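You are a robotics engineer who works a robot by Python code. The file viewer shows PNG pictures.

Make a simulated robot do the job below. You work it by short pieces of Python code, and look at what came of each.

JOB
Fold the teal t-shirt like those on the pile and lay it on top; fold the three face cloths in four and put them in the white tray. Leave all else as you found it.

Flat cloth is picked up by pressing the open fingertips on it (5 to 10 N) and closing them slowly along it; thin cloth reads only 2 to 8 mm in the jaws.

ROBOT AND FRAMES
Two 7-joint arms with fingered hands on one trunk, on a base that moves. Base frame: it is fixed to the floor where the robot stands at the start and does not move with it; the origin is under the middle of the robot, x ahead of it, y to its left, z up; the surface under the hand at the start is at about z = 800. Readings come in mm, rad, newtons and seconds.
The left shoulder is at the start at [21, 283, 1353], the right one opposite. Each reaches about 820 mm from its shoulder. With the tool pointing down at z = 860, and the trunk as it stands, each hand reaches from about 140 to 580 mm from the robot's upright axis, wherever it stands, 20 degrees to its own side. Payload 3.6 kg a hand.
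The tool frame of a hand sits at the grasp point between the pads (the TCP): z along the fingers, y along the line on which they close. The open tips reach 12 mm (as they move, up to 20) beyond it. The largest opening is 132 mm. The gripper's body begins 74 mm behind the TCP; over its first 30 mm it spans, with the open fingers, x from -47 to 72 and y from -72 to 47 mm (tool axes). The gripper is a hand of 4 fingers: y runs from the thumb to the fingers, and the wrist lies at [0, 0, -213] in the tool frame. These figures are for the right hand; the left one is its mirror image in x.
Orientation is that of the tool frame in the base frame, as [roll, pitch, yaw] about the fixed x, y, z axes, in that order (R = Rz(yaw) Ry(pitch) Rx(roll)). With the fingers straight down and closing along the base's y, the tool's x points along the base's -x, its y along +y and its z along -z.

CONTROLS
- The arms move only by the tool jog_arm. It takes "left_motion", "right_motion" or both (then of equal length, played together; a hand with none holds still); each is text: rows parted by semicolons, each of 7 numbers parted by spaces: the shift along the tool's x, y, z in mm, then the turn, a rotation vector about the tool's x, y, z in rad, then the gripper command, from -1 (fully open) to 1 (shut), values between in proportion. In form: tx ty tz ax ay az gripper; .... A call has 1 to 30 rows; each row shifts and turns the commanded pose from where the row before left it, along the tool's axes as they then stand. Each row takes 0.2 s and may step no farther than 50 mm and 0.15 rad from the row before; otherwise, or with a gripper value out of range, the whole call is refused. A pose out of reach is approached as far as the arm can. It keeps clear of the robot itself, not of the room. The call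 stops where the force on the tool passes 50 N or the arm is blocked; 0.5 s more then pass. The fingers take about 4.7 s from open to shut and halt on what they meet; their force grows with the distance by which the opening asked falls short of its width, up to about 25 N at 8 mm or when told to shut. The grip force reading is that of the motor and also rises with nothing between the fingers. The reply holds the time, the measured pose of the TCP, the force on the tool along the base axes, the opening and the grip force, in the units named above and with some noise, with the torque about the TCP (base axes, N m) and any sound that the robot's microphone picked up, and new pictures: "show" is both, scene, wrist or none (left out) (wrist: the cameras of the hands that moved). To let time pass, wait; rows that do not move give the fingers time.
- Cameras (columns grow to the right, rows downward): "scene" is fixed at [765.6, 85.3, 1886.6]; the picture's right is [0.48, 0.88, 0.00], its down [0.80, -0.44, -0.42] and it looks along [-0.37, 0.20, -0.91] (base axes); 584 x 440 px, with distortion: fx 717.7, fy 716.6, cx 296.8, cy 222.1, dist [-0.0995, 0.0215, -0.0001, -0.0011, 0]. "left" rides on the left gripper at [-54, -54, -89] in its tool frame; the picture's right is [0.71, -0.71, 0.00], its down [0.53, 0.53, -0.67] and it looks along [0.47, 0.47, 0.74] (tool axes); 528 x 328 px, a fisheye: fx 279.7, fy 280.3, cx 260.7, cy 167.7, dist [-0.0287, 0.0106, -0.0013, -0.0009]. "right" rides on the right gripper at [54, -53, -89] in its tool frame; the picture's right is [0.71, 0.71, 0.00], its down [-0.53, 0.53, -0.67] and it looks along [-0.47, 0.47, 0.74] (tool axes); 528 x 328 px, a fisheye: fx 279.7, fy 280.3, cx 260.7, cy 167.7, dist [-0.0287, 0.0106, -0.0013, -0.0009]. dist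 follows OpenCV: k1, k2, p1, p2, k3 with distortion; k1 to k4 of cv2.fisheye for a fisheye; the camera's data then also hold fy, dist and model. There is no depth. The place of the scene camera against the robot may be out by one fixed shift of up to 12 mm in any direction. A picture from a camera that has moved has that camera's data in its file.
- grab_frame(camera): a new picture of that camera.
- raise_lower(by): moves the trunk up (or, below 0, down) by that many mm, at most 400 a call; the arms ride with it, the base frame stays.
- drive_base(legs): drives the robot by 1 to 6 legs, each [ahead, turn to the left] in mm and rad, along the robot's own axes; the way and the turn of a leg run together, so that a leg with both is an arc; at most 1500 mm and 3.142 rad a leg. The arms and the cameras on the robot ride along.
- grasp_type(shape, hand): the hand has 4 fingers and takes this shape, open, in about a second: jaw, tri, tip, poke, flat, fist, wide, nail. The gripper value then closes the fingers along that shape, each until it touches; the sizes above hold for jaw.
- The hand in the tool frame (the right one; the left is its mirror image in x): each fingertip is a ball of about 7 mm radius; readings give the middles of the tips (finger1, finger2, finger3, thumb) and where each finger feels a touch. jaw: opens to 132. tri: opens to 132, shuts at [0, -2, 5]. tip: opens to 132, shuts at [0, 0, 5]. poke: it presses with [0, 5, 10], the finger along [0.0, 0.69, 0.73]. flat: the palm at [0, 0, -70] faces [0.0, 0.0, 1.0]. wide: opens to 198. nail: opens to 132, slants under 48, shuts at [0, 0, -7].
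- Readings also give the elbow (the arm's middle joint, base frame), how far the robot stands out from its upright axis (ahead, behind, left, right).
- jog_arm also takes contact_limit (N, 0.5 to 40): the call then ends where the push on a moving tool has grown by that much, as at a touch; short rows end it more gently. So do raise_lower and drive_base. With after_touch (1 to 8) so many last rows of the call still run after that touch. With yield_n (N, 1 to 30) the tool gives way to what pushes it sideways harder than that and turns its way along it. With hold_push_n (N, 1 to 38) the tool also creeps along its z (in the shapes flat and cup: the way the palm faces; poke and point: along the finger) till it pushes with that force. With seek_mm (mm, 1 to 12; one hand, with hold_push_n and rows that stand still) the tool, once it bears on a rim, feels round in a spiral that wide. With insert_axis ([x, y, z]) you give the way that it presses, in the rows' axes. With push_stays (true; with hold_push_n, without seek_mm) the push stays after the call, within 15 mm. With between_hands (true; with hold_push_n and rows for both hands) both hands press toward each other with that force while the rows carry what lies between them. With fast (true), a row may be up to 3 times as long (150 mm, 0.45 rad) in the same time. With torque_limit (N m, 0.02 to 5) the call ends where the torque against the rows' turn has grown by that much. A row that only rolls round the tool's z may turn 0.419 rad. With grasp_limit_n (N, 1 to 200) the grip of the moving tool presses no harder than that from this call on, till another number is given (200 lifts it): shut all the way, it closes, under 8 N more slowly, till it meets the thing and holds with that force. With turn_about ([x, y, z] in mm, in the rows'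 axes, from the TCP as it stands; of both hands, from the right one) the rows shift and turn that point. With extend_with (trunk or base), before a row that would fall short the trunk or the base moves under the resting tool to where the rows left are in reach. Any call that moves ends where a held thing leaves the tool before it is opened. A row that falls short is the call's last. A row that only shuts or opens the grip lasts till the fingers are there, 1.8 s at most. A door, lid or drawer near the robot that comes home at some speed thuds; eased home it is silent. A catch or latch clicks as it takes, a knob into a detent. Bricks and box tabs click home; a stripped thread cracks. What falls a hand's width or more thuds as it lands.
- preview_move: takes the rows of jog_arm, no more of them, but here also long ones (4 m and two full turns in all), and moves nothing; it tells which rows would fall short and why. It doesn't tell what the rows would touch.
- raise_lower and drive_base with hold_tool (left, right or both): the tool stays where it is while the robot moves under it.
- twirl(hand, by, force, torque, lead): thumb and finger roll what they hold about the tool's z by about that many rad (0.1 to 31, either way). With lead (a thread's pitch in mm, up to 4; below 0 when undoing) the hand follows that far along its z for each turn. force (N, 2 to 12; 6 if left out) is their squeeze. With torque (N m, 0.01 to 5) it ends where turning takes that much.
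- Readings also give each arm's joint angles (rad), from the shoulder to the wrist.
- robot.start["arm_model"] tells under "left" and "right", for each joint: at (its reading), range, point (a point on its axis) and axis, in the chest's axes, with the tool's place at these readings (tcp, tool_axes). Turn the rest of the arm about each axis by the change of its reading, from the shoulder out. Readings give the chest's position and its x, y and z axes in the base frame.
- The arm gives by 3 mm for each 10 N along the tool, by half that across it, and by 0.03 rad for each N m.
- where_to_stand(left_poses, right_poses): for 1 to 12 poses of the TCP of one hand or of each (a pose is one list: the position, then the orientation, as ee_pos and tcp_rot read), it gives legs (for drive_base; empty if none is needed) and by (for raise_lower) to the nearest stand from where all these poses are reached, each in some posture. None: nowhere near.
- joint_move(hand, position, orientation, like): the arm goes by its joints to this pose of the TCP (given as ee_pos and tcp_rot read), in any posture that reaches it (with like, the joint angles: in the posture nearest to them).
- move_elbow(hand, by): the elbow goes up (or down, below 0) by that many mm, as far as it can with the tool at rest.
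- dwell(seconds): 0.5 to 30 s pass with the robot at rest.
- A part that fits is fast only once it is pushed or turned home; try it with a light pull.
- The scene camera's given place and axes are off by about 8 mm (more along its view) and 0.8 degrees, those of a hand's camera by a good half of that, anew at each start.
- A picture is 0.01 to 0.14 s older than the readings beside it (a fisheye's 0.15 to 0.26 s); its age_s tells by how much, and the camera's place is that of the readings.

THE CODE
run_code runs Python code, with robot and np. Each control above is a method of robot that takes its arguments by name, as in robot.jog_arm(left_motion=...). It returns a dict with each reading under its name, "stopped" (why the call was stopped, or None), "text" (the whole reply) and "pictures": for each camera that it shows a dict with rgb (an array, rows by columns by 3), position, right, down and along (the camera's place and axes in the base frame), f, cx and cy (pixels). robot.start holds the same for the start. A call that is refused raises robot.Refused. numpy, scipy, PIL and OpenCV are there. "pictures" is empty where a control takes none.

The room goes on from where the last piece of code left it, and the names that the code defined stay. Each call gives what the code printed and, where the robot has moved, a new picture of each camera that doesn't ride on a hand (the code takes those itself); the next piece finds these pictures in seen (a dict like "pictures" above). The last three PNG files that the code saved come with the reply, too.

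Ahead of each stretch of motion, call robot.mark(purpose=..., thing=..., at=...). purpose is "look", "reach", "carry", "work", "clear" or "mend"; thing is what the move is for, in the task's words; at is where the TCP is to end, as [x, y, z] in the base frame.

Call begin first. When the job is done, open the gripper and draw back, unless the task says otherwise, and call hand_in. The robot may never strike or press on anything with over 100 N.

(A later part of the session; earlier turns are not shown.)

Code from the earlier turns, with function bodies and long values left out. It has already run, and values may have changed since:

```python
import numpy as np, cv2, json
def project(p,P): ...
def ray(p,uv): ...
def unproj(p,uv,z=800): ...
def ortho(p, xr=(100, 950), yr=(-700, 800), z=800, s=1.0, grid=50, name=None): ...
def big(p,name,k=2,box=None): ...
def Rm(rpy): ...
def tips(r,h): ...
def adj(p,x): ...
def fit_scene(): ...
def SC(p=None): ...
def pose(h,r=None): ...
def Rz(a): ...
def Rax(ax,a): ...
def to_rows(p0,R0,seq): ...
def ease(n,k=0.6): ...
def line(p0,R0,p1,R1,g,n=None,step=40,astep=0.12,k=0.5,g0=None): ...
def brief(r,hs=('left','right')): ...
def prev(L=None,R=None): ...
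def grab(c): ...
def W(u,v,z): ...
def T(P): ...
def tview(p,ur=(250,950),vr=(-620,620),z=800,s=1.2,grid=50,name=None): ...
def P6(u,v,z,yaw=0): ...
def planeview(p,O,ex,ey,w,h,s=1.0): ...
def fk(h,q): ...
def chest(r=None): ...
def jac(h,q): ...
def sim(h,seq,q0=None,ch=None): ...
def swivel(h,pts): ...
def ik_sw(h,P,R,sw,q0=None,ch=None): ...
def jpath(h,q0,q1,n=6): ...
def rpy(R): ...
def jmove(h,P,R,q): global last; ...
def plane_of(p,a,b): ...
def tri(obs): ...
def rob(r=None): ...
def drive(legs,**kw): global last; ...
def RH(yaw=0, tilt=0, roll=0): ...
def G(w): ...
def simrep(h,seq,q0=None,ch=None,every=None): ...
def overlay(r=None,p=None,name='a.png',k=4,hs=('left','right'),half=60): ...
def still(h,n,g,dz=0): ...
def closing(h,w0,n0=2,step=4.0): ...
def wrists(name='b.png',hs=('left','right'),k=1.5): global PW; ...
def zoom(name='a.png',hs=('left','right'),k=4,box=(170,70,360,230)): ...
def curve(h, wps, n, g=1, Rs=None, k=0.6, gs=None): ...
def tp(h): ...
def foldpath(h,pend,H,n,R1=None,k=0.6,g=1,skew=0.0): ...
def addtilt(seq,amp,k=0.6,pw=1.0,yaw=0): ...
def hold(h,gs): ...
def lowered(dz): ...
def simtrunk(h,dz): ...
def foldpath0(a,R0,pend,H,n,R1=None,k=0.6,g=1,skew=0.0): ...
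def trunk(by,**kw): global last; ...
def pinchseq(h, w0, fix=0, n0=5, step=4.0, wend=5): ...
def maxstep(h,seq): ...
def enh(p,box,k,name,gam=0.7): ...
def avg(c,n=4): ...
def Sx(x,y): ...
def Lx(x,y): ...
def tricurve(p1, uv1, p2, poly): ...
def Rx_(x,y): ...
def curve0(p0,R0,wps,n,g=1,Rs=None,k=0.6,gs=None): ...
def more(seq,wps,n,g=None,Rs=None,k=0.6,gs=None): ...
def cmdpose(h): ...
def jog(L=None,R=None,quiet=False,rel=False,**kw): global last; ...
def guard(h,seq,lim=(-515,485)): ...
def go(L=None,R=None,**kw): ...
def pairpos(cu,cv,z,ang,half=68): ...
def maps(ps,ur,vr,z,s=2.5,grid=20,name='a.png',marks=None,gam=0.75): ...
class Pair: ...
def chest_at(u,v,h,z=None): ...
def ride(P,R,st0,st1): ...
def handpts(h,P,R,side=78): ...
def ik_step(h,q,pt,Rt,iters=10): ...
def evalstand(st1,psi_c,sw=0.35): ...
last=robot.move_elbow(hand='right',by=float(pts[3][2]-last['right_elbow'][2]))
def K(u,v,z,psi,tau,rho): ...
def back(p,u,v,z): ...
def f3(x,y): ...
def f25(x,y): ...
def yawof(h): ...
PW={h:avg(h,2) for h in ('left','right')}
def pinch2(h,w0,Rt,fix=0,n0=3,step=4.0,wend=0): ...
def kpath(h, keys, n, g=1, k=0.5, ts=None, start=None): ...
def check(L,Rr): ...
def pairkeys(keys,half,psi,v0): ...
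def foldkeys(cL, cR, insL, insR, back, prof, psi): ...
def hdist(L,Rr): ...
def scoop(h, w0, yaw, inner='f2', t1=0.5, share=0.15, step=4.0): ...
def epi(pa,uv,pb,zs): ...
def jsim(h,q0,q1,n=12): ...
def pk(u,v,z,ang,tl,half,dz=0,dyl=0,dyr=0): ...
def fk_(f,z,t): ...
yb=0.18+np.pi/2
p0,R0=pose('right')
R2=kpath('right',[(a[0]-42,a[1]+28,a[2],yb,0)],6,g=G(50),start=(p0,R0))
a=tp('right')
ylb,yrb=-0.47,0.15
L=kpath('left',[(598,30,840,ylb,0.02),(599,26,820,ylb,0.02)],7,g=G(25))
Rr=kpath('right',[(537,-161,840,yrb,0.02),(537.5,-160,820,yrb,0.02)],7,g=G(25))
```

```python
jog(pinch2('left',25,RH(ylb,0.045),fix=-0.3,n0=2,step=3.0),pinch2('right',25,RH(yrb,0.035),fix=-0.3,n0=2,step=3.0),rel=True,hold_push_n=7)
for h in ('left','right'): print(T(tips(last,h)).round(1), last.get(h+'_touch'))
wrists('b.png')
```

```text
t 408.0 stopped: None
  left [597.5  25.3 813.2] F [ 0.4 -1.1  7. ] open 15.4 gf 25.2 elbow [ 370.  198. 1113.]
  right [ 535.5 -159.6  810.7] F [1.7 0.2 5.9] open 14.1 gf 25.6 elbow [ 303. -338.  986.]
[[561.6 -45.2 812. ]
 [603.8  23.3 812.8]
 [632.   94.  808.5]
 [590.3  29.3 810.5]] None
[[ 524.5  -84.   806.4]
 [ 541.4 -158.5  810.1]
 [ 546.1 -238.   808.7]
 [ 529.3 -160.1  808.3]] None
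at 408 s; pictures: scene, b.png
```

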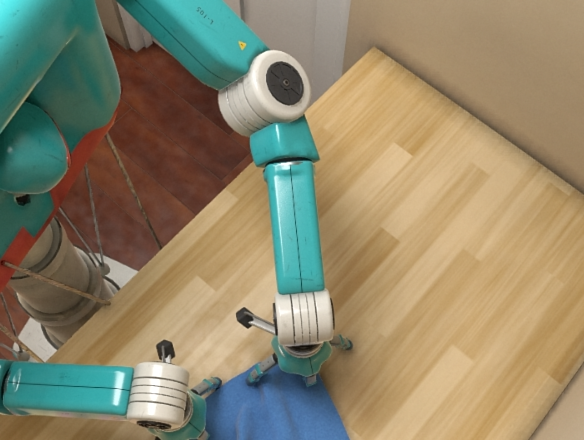

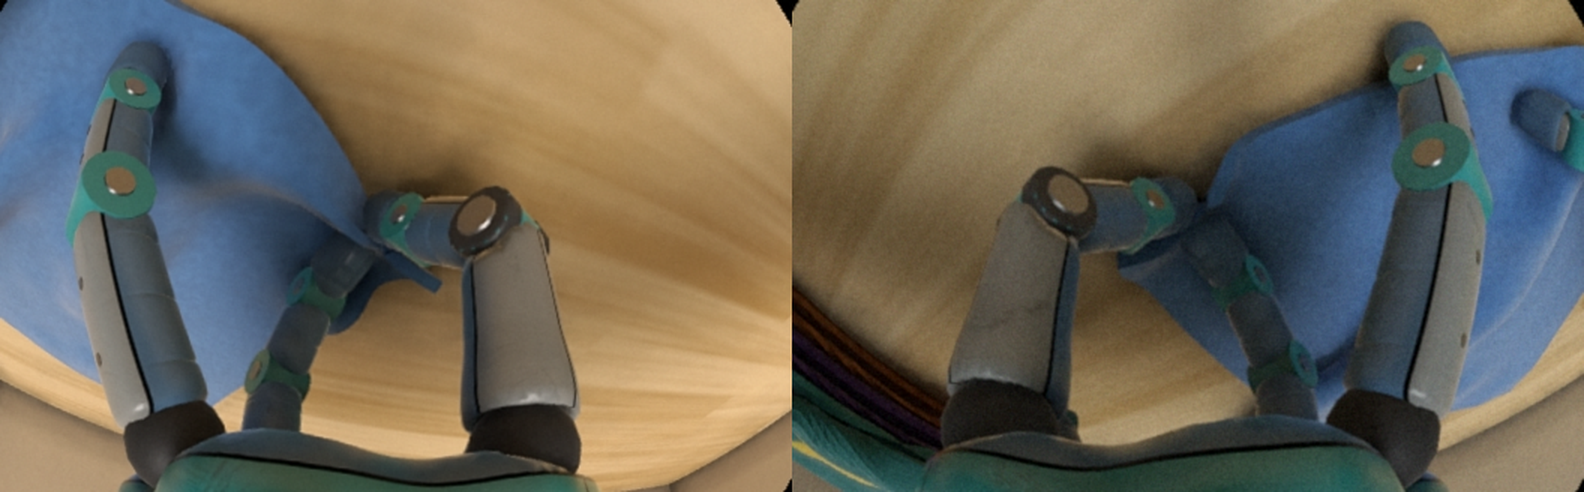

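```python
ks=[pk(566,-62,860,-0.29,0.08,100,2,-0.12,0.36),pk(575,-25,940,-0.15,0.4,104,0,-0.05,0.15),pk(600,25,1020,0.04,0.72,106),pk(630,60,1074,0.153,0.95,107)]
ts=[0.16,0.44,0.75,1]
L=kpath('left',[k[0] for k in ks],24,ts=ts); Rr=kpath('right',[k[1] for k in ks],24,ts=ts)
if check(L,Rr):
    robot.mark(purpose='work',thing='blue face cloth',at=[float(x) for x in Rr[-1][0]])
    go(L,Rr)
    wrists('b.png'); p=avg('scene',4); enh(p,(220,170,460,440),4,'a.png')
```

```text
left n 24 maxerr 0.0 elbow v 201.0 367.0 z min 1114.0 end elbow [ 273.  367. 1142.] margins [1.91 0.57 1.37 0.36 1.91 0.6  1.86]
   (np.float64(17.1), np.float64(0.072))
right n 24 maxerr 0.0 elbow v -337.0 -285.0 z min 986.0 end elbow [ 389. -285. 1022.] margins [1.21 0.21 1.92 0.5  2.26 0.1  2.29]
   (np.float64(18.0), np.float64(0.061))
  dist [196. 198. 203. 207. 210. 212. 213. 214.]
every row is in reach
t 413.3 stopped: None
  left [ 612.5  163.8 1075.2] F [-1.6 -0.4 -1.4] open 15.0 gf 24.7 elbow [ 275.  366. 1139.]
  right [ 647.1  -44.5 1073.8] F [-1.5  3.3 -0.4] open 13.0 gf 25.4 elbow [ 424. -300. 1030.]
at 417 s; pictures: scene, b.png, a.png
```

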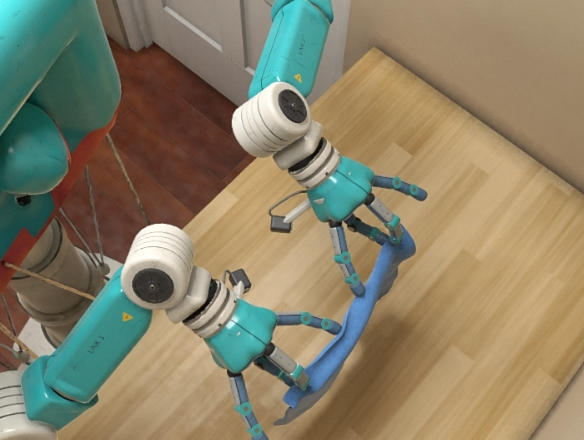

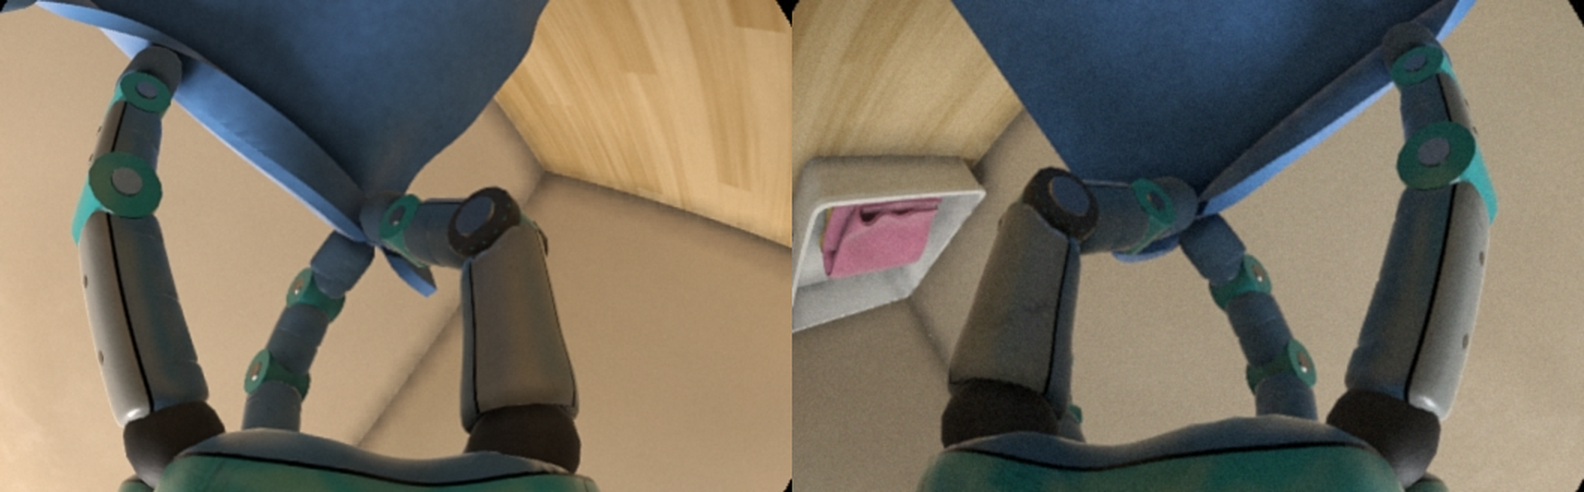

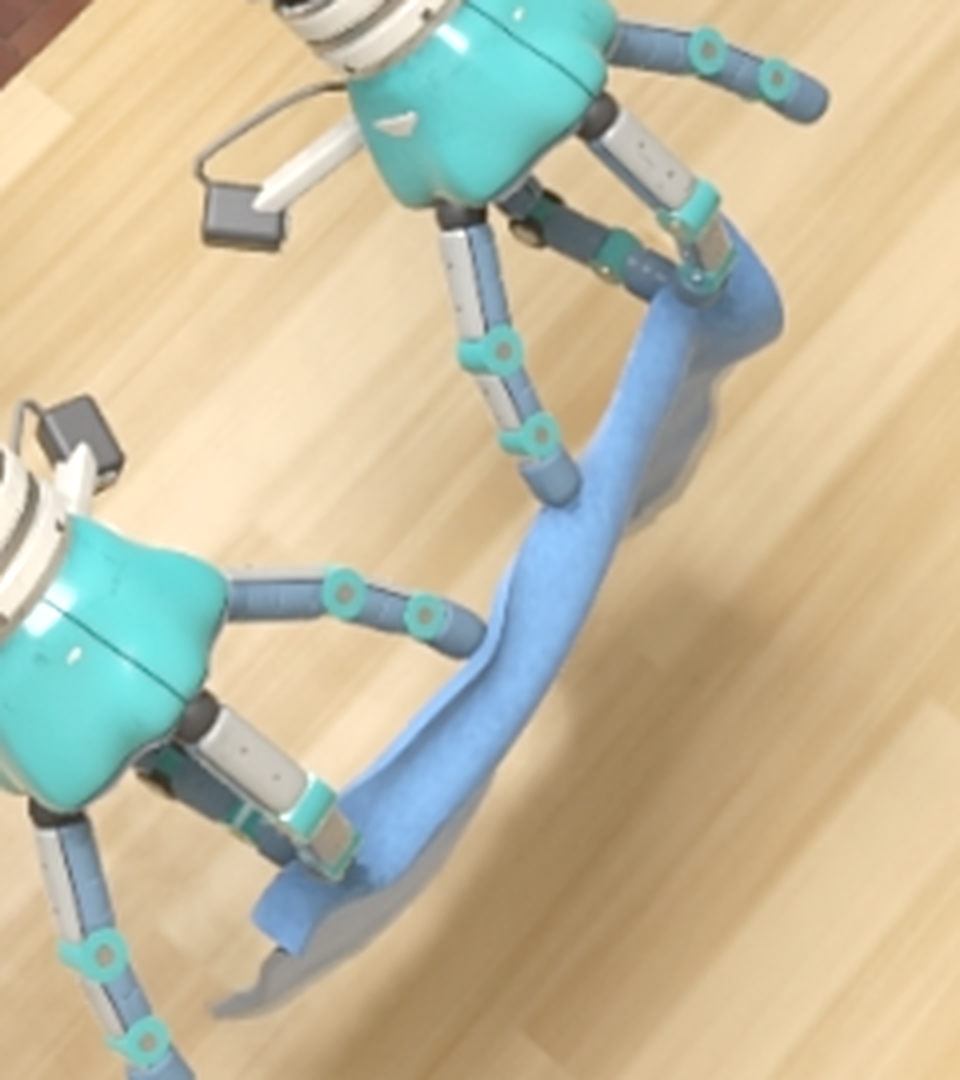

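```python
KL,KR=pairkeys([(612,1042,.9),(565,1000,.75),(505,955,.55),(452,922,.4)],104,0.153,58)
L2=kpath('left',KL,18); R2=kpath('right',KR,18)
if check(L2,R2):
    go(L2,R2)
    wrists('b.png'); p=avg('scene',6)
    maps([p],(400,680),(-130,240),803,s=3.5,grid=20,name='a.png')
```

```text
left n 18 maxerr 0.0 elbow v 364.0 366.0 z min 1091.0 end elbow [ 200.  365. 1091.] margins [1.63 1.15 1.52 0.2  2.44 0.41 1.81]
   (np.float64(17.1), np.float64(0.045))
right n 18 maxerr 0.0 elbow v -327.0 -303.0 z min 988.0 end elbow [ 301. -327.  988.] margins [1.25 0.27 1.66 0.53 2.37 0.09 2.09]
   (np.float64(17.1), np.float64(0.045))
  dist [210. 208. 208. 208. 208. 208.]
every row is in reach
t 421.2 stopped: None
  left [435.9 136.3 922.3] F [-0.4 -0.3 -0.7] open 14.7 gf 25.0 elbow [ 200.  367. 1093.]
  right [468.6 -71.  921.2] F [-0.6  1.4 -0.1] open 12.8 gf 24.9 elbow [ 298. -326.  988.]
at 421 s; pictures: scene, b.png, a.png
```

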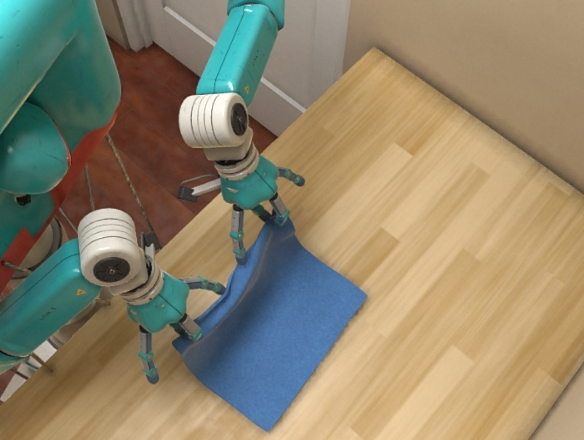

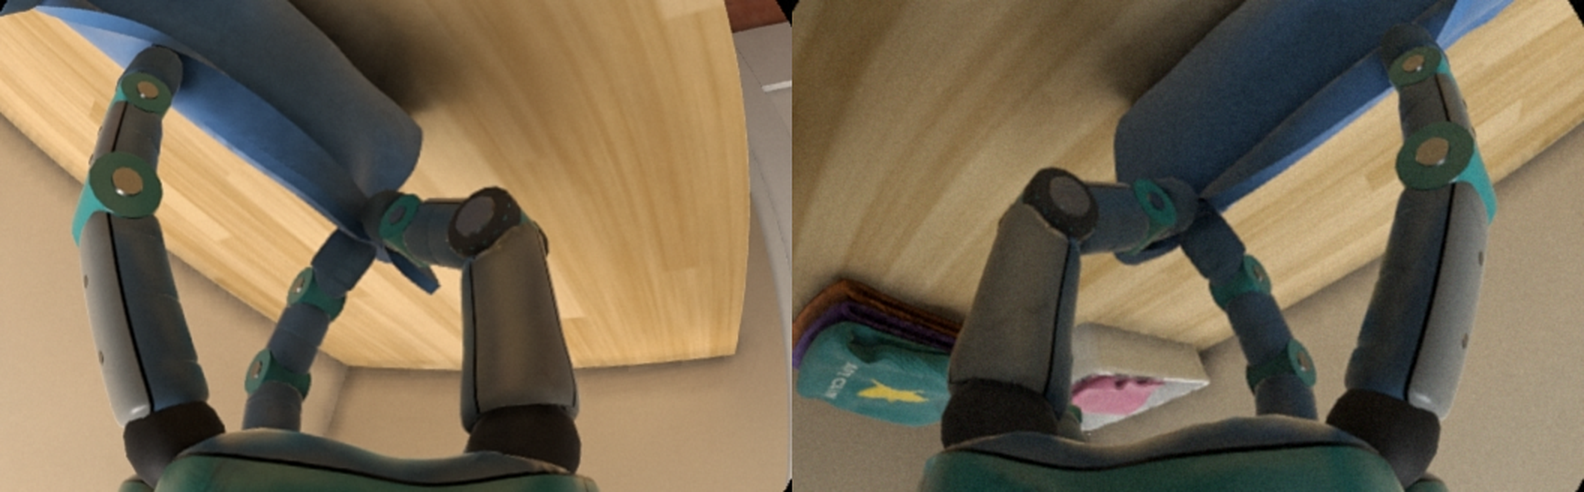

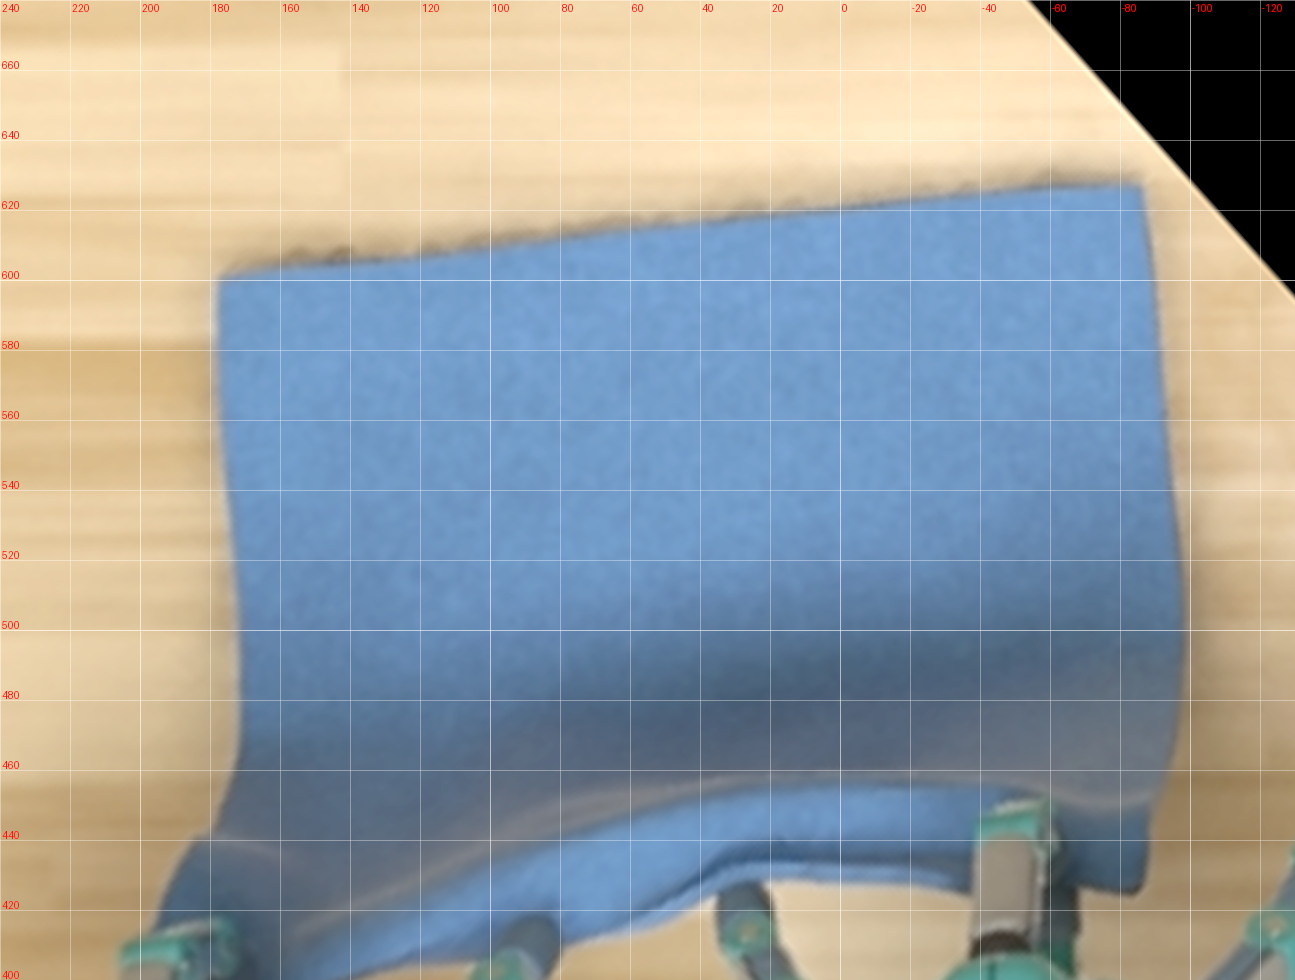

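```python
psi=0.098; cL=(601.,178.); cR=(627.,-86.)
KL,KR=foldkeys(cL,cR,28,29,28,[(105,915,0.3,0),(65,897,0.18,0),(35,868,0.08,0),(12,840,0.0,0)],psi)
L=kpath('left',KL,16); Rr=kpath('right',KR,16)
if check(L,Rr):
    go(L,Rr)
    wrists('b.png'); p=avg('scene',6)
    maps([p],(430,680),(-130,240),808,s=3.5,grid=20,name='a.png',marks=np.vstack([T(tips(last,'left')),T(tips(last,'right'))]))
```

```text
left n 16 maxerr 0.0 elbow v 291.0 366.0 z min 1094.0 end elbow [ 319.  291. 1104.] margins [1.65 0.86 1.53 0.22 1.95 0.42 1.83]
   (np.float64(12.6), np.float64(0.035))
right n 16 maxerr 0.0 elbow v -323.0 -277.0 z min 989.0 end elbow [ 393. -277. 1026.] margins [1.25 0.2  1.7  0.55 2.49 0.07 2.1 ]
   (np.float64(11.6), np.float64(0.037))
  dist [210. 209. 208. 208. 208. 208.]
every row is in reach
t 425.1 stopped: None
  left [563.5 147.  839.4] F [ 0.3 -0.7  0.3] open 15.0 gf 25.7 elbow [ 318.  291. 1102.]
  right [584.7 -60.6 838.9] F [-0.3  0.5  0.3] open 12.8 gf 25.3 elbow [ 415. -295. 1028.]
at 425 s; pictures: scene, b.png, a.png
```

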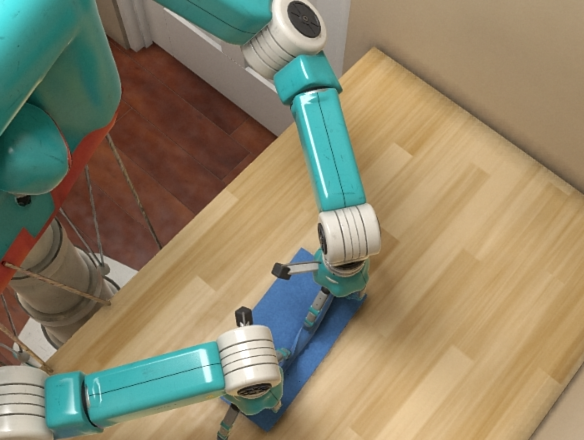

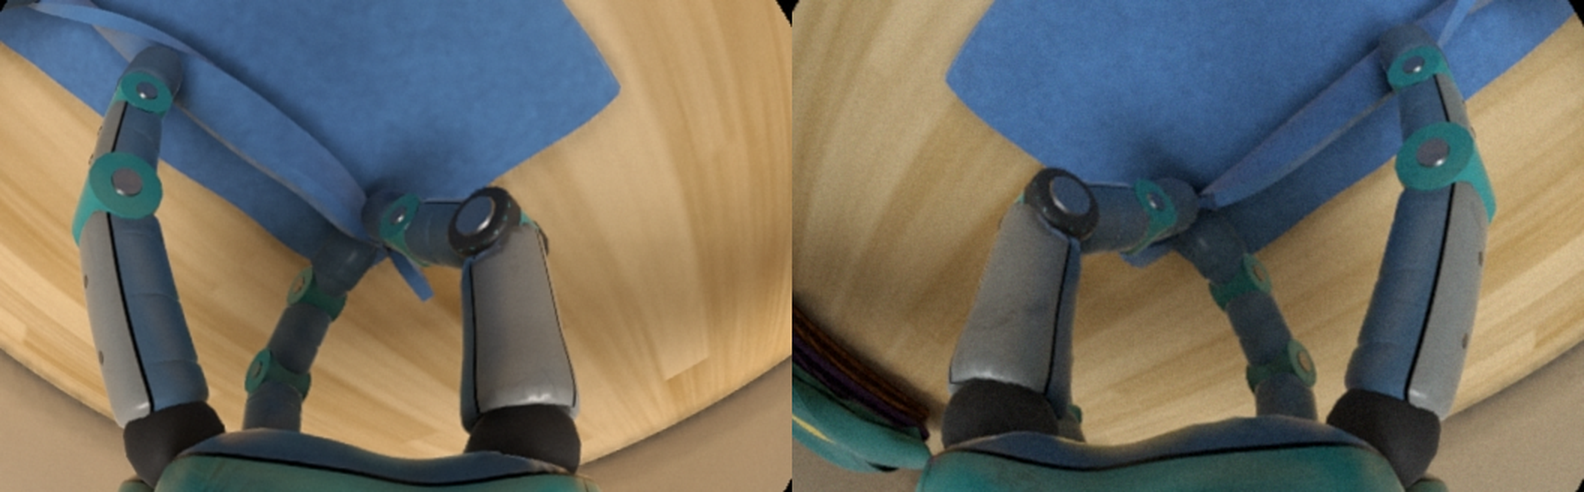

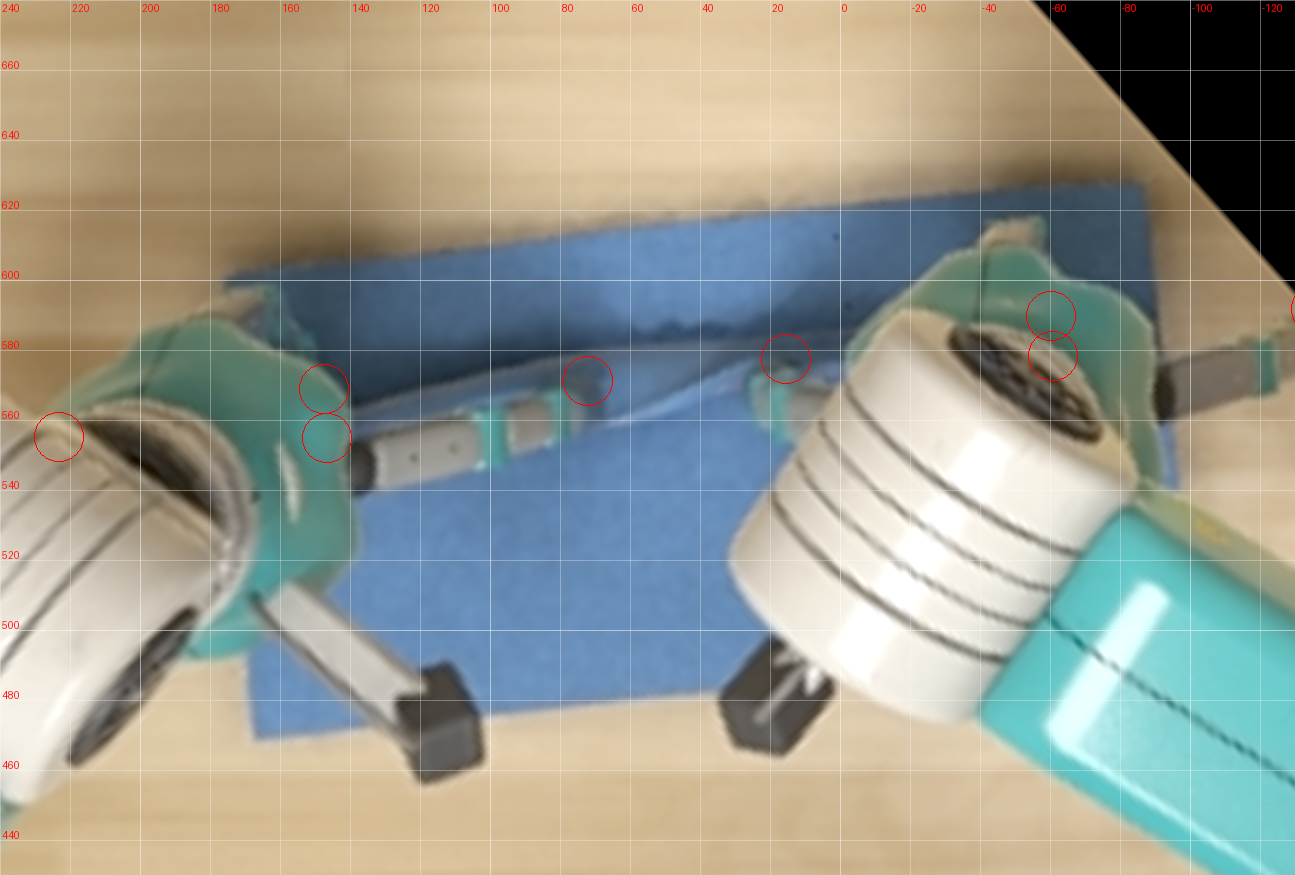

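```python
print(T(unproj(PW['right'],[((947-792)/1.5,78/1.5),((985-792)/1.5,8/1.5)],812)).round(1))
print(T(unproj(PW['left'],[(620/1.5,88/1.5),(568/1.5,8/1.5)],812)).round(1))
zoom('b.png',k=3,box=(0,0,528,230))
```

```text
[[503.2 -89.3 812. ]
 [499.  -63.1 812. ]]
[[480.8 160.6 812. ]
 [484.2 128.7 812. ]]
at 425 s; pictures: none, as the robot has not moved
```

```python
n_=np.array([np.cos(psi),np.sin(psi),0]); e_=np.array([-np.sin(psi),np.cos(psi),0]); S={}
for h,adv,sg in (('left',13,1),('right',18,-1)):
    a=tp(h)+n_*adv; a[2]=827
    s=kpath(h,[(*a,psi-0.03,0)],5)
    R0=s[-1][1]
    s+=[(W(*(a+e_*sg*d+[0,0,dz])),R0,G(w)) for d,dz,w in ((0,0,0),(3,0,15),(5,2,22),(5,5,29),(5,8,34))]
    a=T(s[-1][0])
    s+=kpath(h,[(*(a+n_*10+[0,0,7]),psi-0.03,0),(*(a+n_*26+[0,0,14]),psi-0.03,0),(*(a+n_*30+e_*sg*4+[0,0,45]),psi-0.03,0)],9,g=G(34),start=s[-1][:2])
    S[h]=s
print(hdist(S['left'],S['right']))
if check(S['left'],S['right']):
    go(S['left'],S['right'])
    wrists('b.png'); p=avg('scene',6)
    maps([p],(430,680),(-130,240),808,s=3.5,grid=20,name='a.png')
```

```text
[ 3.  5.  8. 11. 12. 12. 15. 17. 17. 17. 17. 17. 17. 17. 18. 19. 21. 23.
 24.]
left n 19 maxerr 0.0 elbow v 274.0 289.0 z min 1102.0 end elbow [ 347.  284. 1129.] margins [1.94 0.8  1.55 1.14 1.89 0.51 2.3 ]
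   (np.float64(9.0), np.float64(0.009))
right n 19 maxerr 0.0 elbow v -294.0 -285.0 z min 1029.0 end elbow [ 452. -287. 1052.] margins [1.65 0.29 2.08 1.14 2.65 0.2  2.14]
   (np.float64(9.0), np.float64(0.008))
  dist [209. 209. 215. 219. 219. 221. 227.]
every row is in reach
t 429.2 stopped: None
  left [605.5 160.3 880.1] F [-0.1  0.5 -0.2] open 34.8 gf 0.0 elbow [ 347.  286. 1132.]
  right [633.6 -64.8 880.8] F [ 0.1 -0.4  0.3] open 33.7 gf 0.2 elbow [ 450. -286. 1053.]
at 429 s; pictures: scene, b.png, a.png
```

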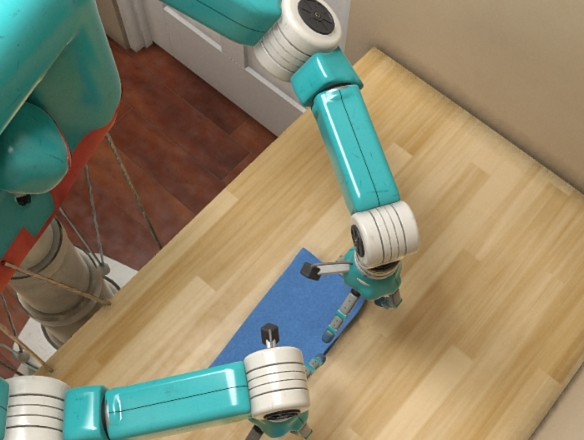

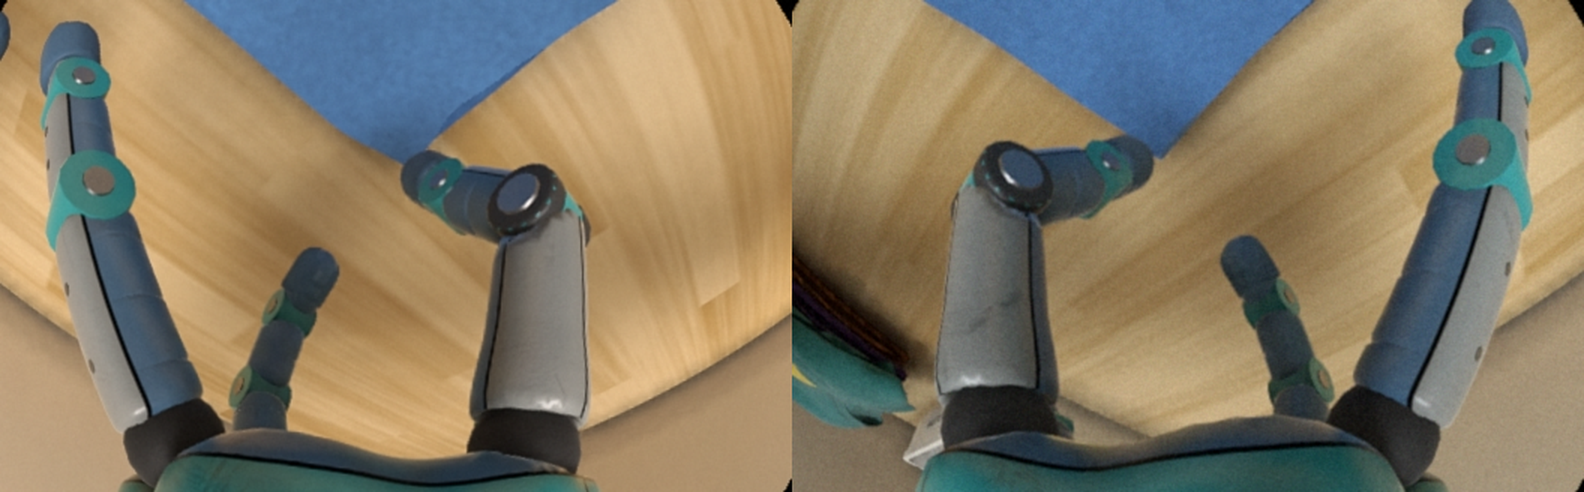

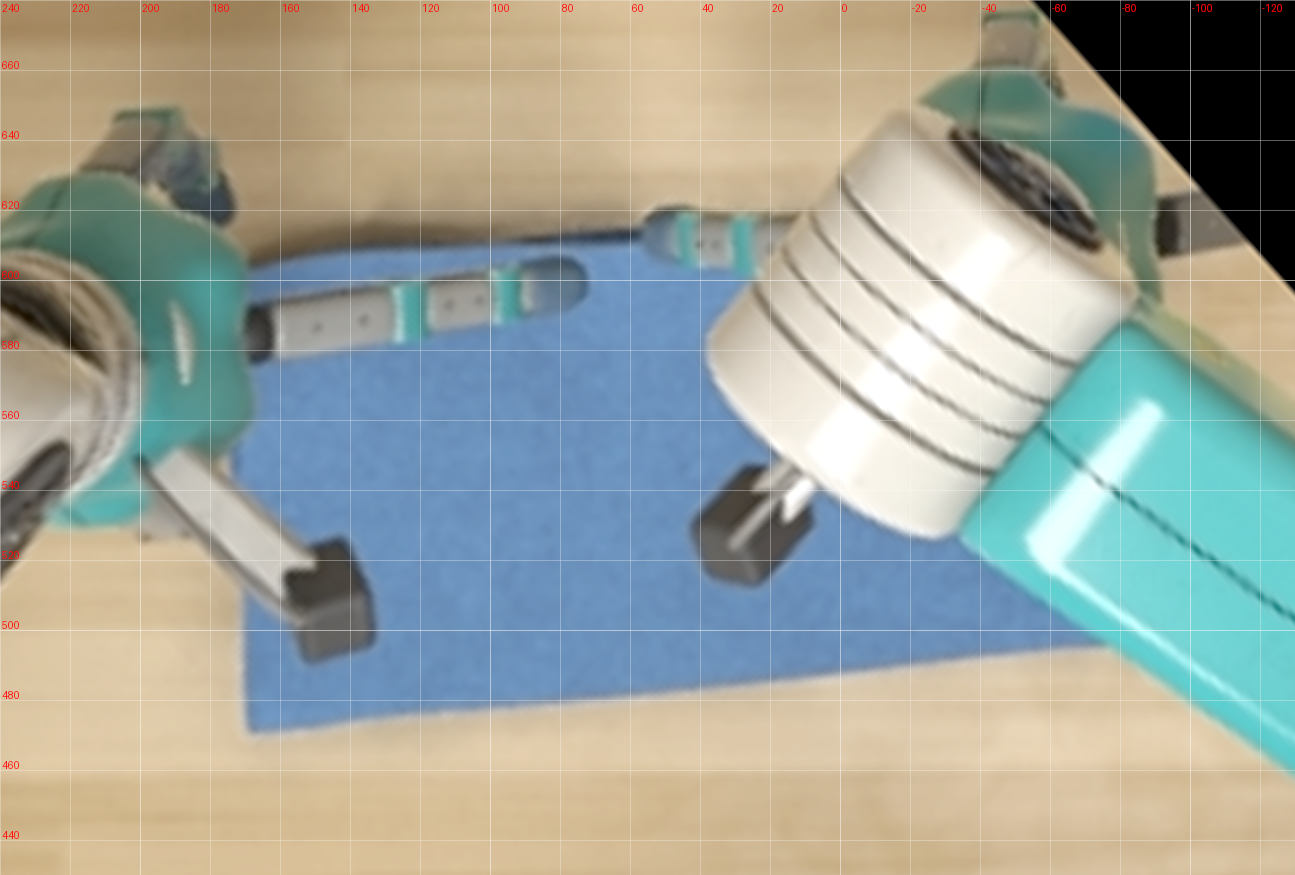

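```python
yl=0.085-np.pi/2
L=kpath('left',[(570,168,875,-0.7,0.03),(539,162,854,yl,0.07)],18,g=G(34),ts=[0.5,1],k=0.4)
Rr=kpath('right',[(655,-170,895,0.6,0.1),(660,-265,895,1.2,0.15)],18,g=G(44),ts=[0.5,1],k=0.4)
print(hdist(L,Rr))
if check(L,Rr):
    robot.mark(purpose='reach',thing='blue face cloth',at=[float(x) for x in W(539,158,817)])
    go(L,Rr)
    wrists('b.png'); p=avg('scene',6); PK=p
    maps([p,PW['left']],(430,680),(-130,240),806,s=2.1,grid=20,name='a.png',marks=T(tips(last,'left')))
```

```text
[ 36.  49.  65.  83. 103. 125. 149. 173. 198. 225. 245. 259. 274. 287.
 301. 313. 324. 334.]
left n 18 maxerr 0.0 elbow v 288.0 339.0 z min 1132.0 end elbow [ 311.  339. 1144.] margins [2.02 0.85 1.36 1.   1.74 0.52 2.22]
   (np.float64(4.8), np.float64(0.107))
right n 18 maxerr 0.0 elbow v -498.0 -293.0 z min 1032.0 end elbow [ 451. -498. 1049.] margins [1.51 0.34 2.13 0.74 2.15 0.16 2.21]
   (np.float64(13.9), np.float64(0.082))
  dist [236. 274. 319. 364. 403. 432.]
every row is in reach
t 433.2 stopped: None
  left [539.  161.8 854.1] F [-0.2 -0.  -0.2] open 34.8 gf 0.1 elbow [ 309.  340. 1141.]
  right [ 660.  -265.8  895.1] F [ 0.2 -0.7  0.1] open 43.1 gf 0.1 elbow [ 451. -499. 1049.]
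at 433 s; pictures: scene, b.png, a.png
```

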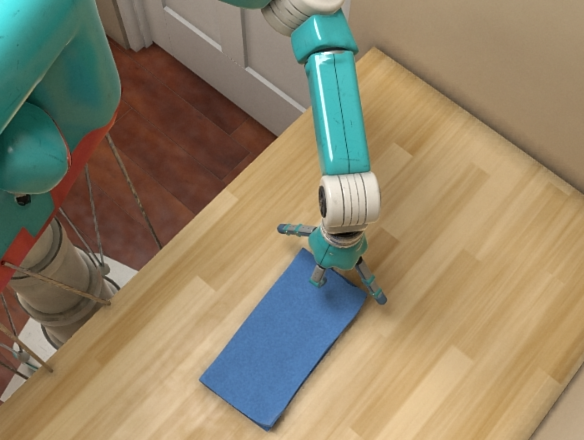

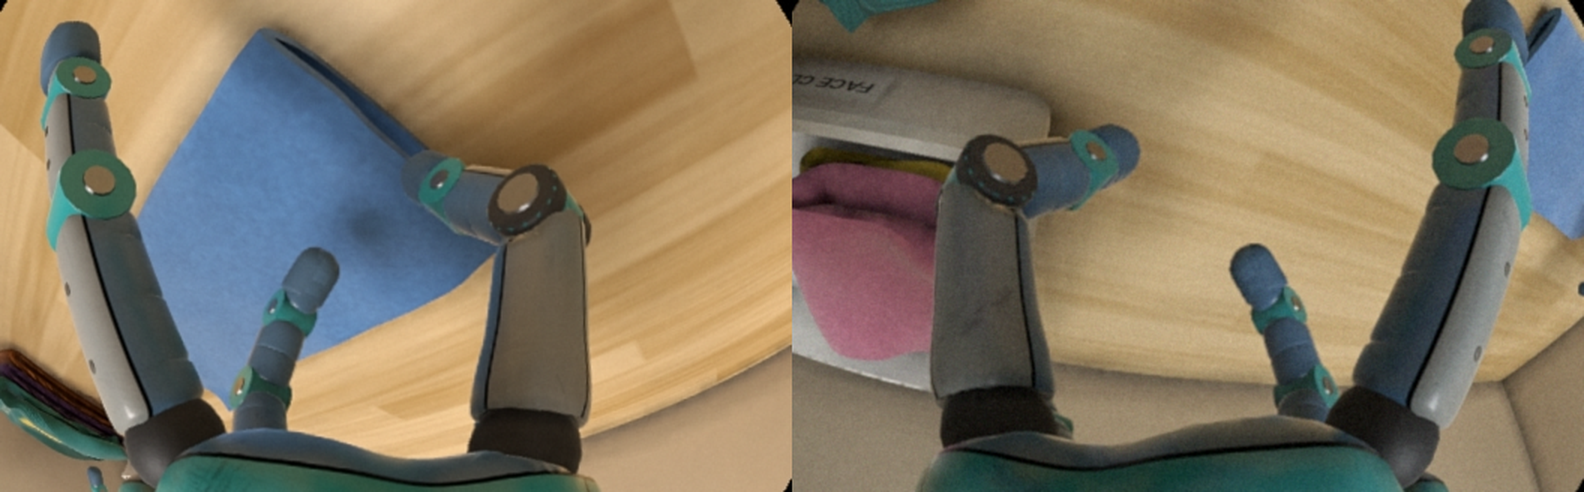

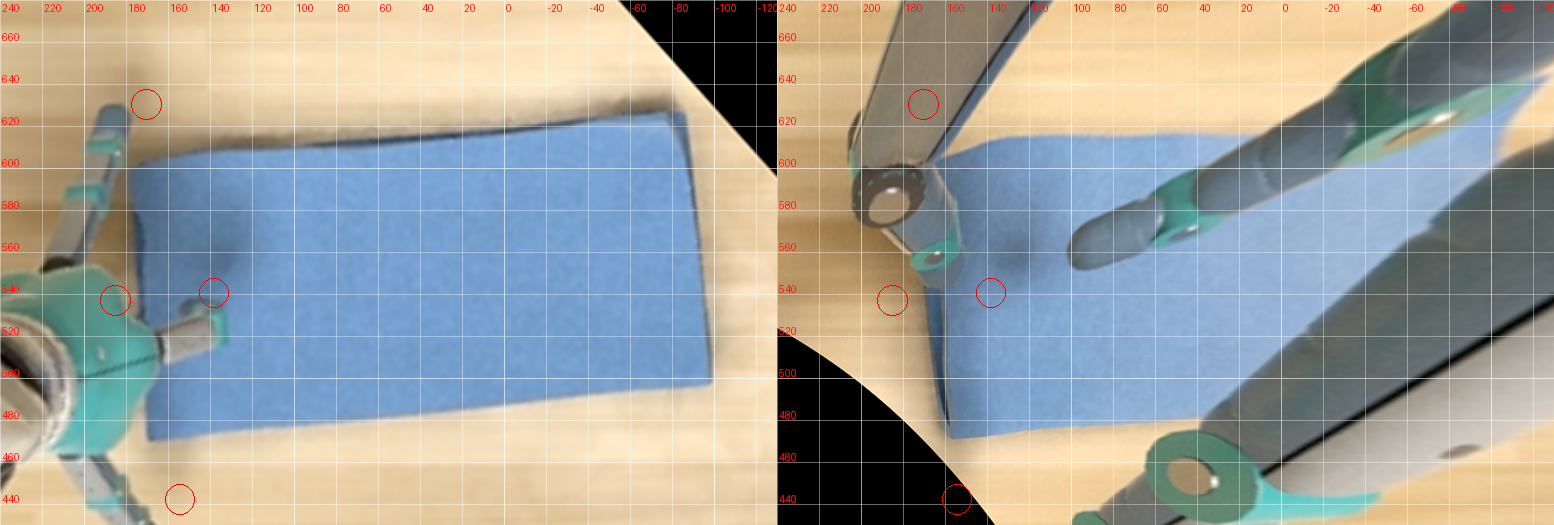

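```python
L=kpath('left',[(539,159,838,yl,0.1),(539,157,822,yl,0.1)],6,g=G(34))
go(L)
jog(hold('left',[G(34)]*5),rel=True,hold_push_n=7)
print(T(tips(last,'left')).round(1), last.get('left_touch'))
wrists('a.png',hs=('left',),k=2)
tt=T(tips(last,'left'))
if tt[1][2]<816.5 and tt[3][2]<812:
    jog(pinch2('left',34,RH(yl,0.125),fix=0.7,n0=1,step=3.5),rel=True,hold_push_n=7)
    print(T(tips(last,'left')).round(1), last.get('left_touch'))
    wrists('b.png',hs=('left',),k=2.5); p=avg('scene',4); maps([p],(430,680),(-130,240),808,s=3.0,grid=20,name='c.png')
```

```text
t 434.9 stopped: None
  left [538.5 156.7 822.3] F [ 0.1 -0.3  0. ] open 34.8 gf 0.1 elbow [ 306.  328. 1126.]
t 436.3 stopped: None
  left [539.  156.2 818.3] F [-1.   0.6  7.8] open 33.4 gf 0.0 elbow [ 306.  326. 1124.]
[[442.1 149.4 827.7]
 [541.3 132.7 815.2]
 [630.1 164.2 824.2]
 [538.4 178.6 810.3]] None
t 438.8 stopped: None
  left [540.4 148.  816. ] F [-0.1  2.2  7.5] open 18.9 gf 24.9 elbow [ 307.  323. 1121.]
[[464.6 141.5 812.5]
 [541.4 140.8 815.6]
 [619.3 153.4 813.4]
 [539.3 157.8 813. ]] None
at 439 s; pictures: scene, a.png, b.png, c.png
```

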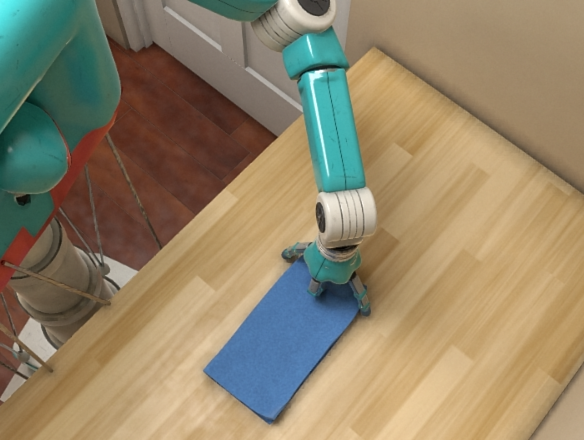

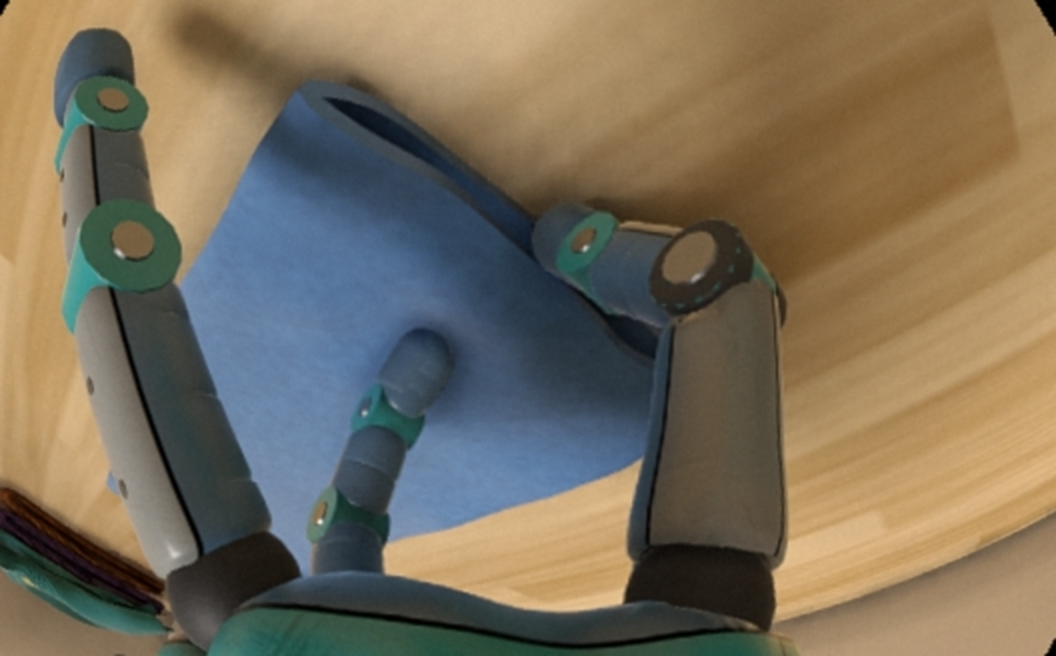

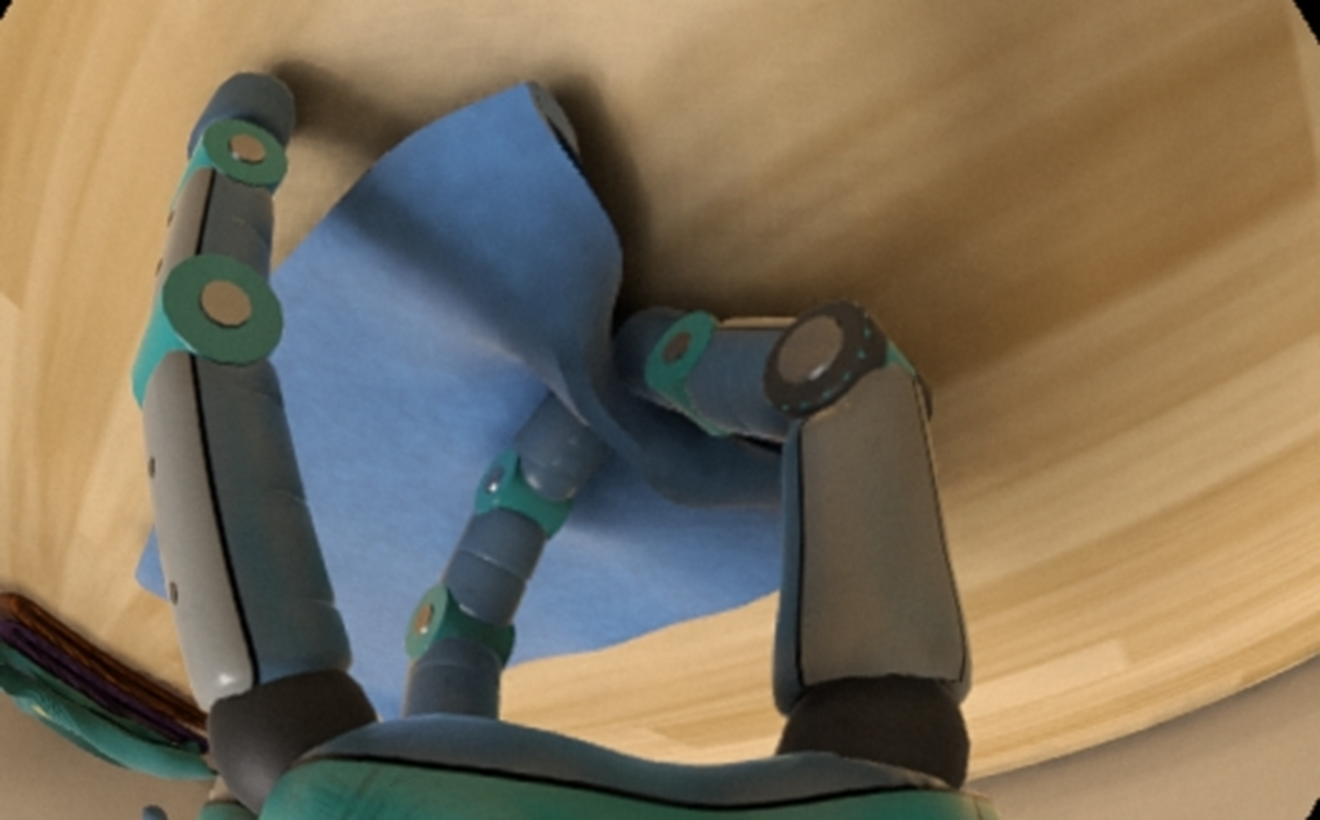

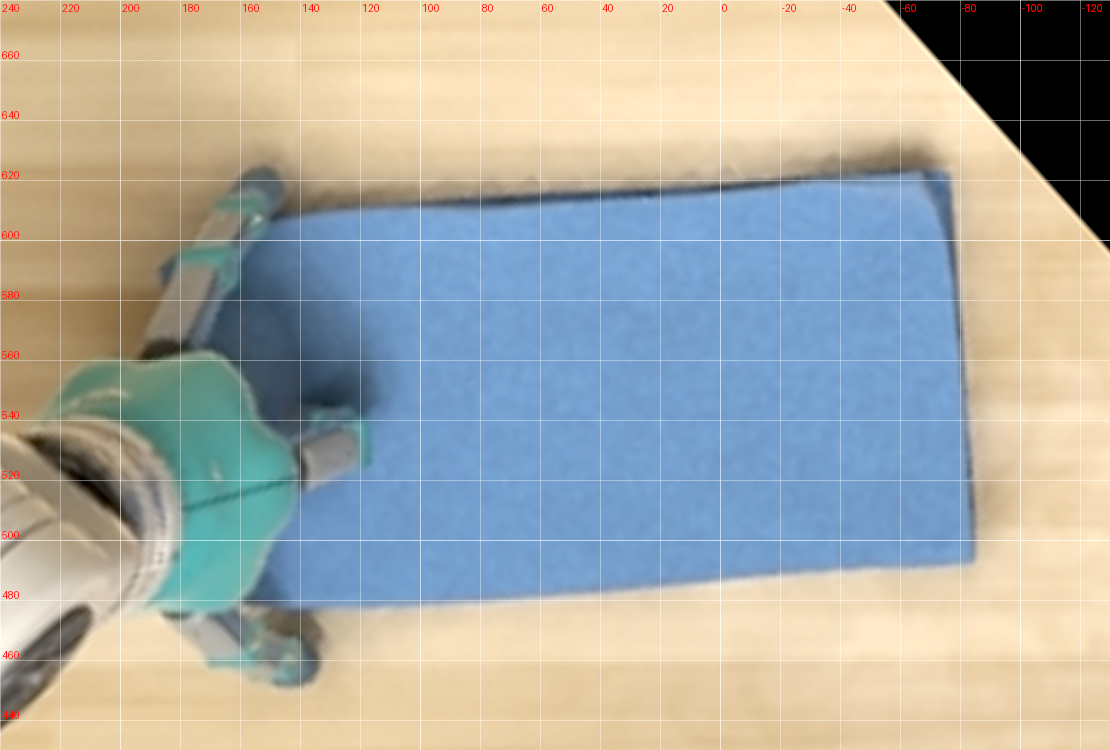

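```python
a0=tp('left')[:2]; a1=np.array([554.5,-42.]); d_=(a1-a0); yl=0.075-np.pi/2
def fk_(f,z,t): 
    q=a0+d_*f; return (q[0],q[1],z,yl,t)
L=kpath('left',[fk_(0.03,843,0.12),fk_(0.14,873,0.1)],7,g=1)
if check(L,None):
    robot.mark(purpose='work',thing='blue face cloth',at=[float(x) for x in W(*a1,832)])
    go(L)
    p=avg('scene',3); wrists('b.png',hs=('left',),k=2.5)
    maps([p],(430,680),(-130,240),808,s=3.0,grid=20,name='a.png',marks=T(tips(last,'left')))
```

```text
left n 7 maxerr 0.0 elbow v 323.0 329.0 z min 1122.0 end elbow [ 323.  324. 1141.] margins [1.97 0.99 1.38 0.96 1.74 0.66 2.14]
   (np.float64(11.6), np.float64(0.006))
every row is in reach
t 440.6 stopped: None
  left [542.  119.8 873.6] F [ 0.1 -0.1 -0.3] open 18.5 gf 25.5 elbow [ 323.  324. 1141.]
at 441 s; pictures: scene, b.png, a.png
```

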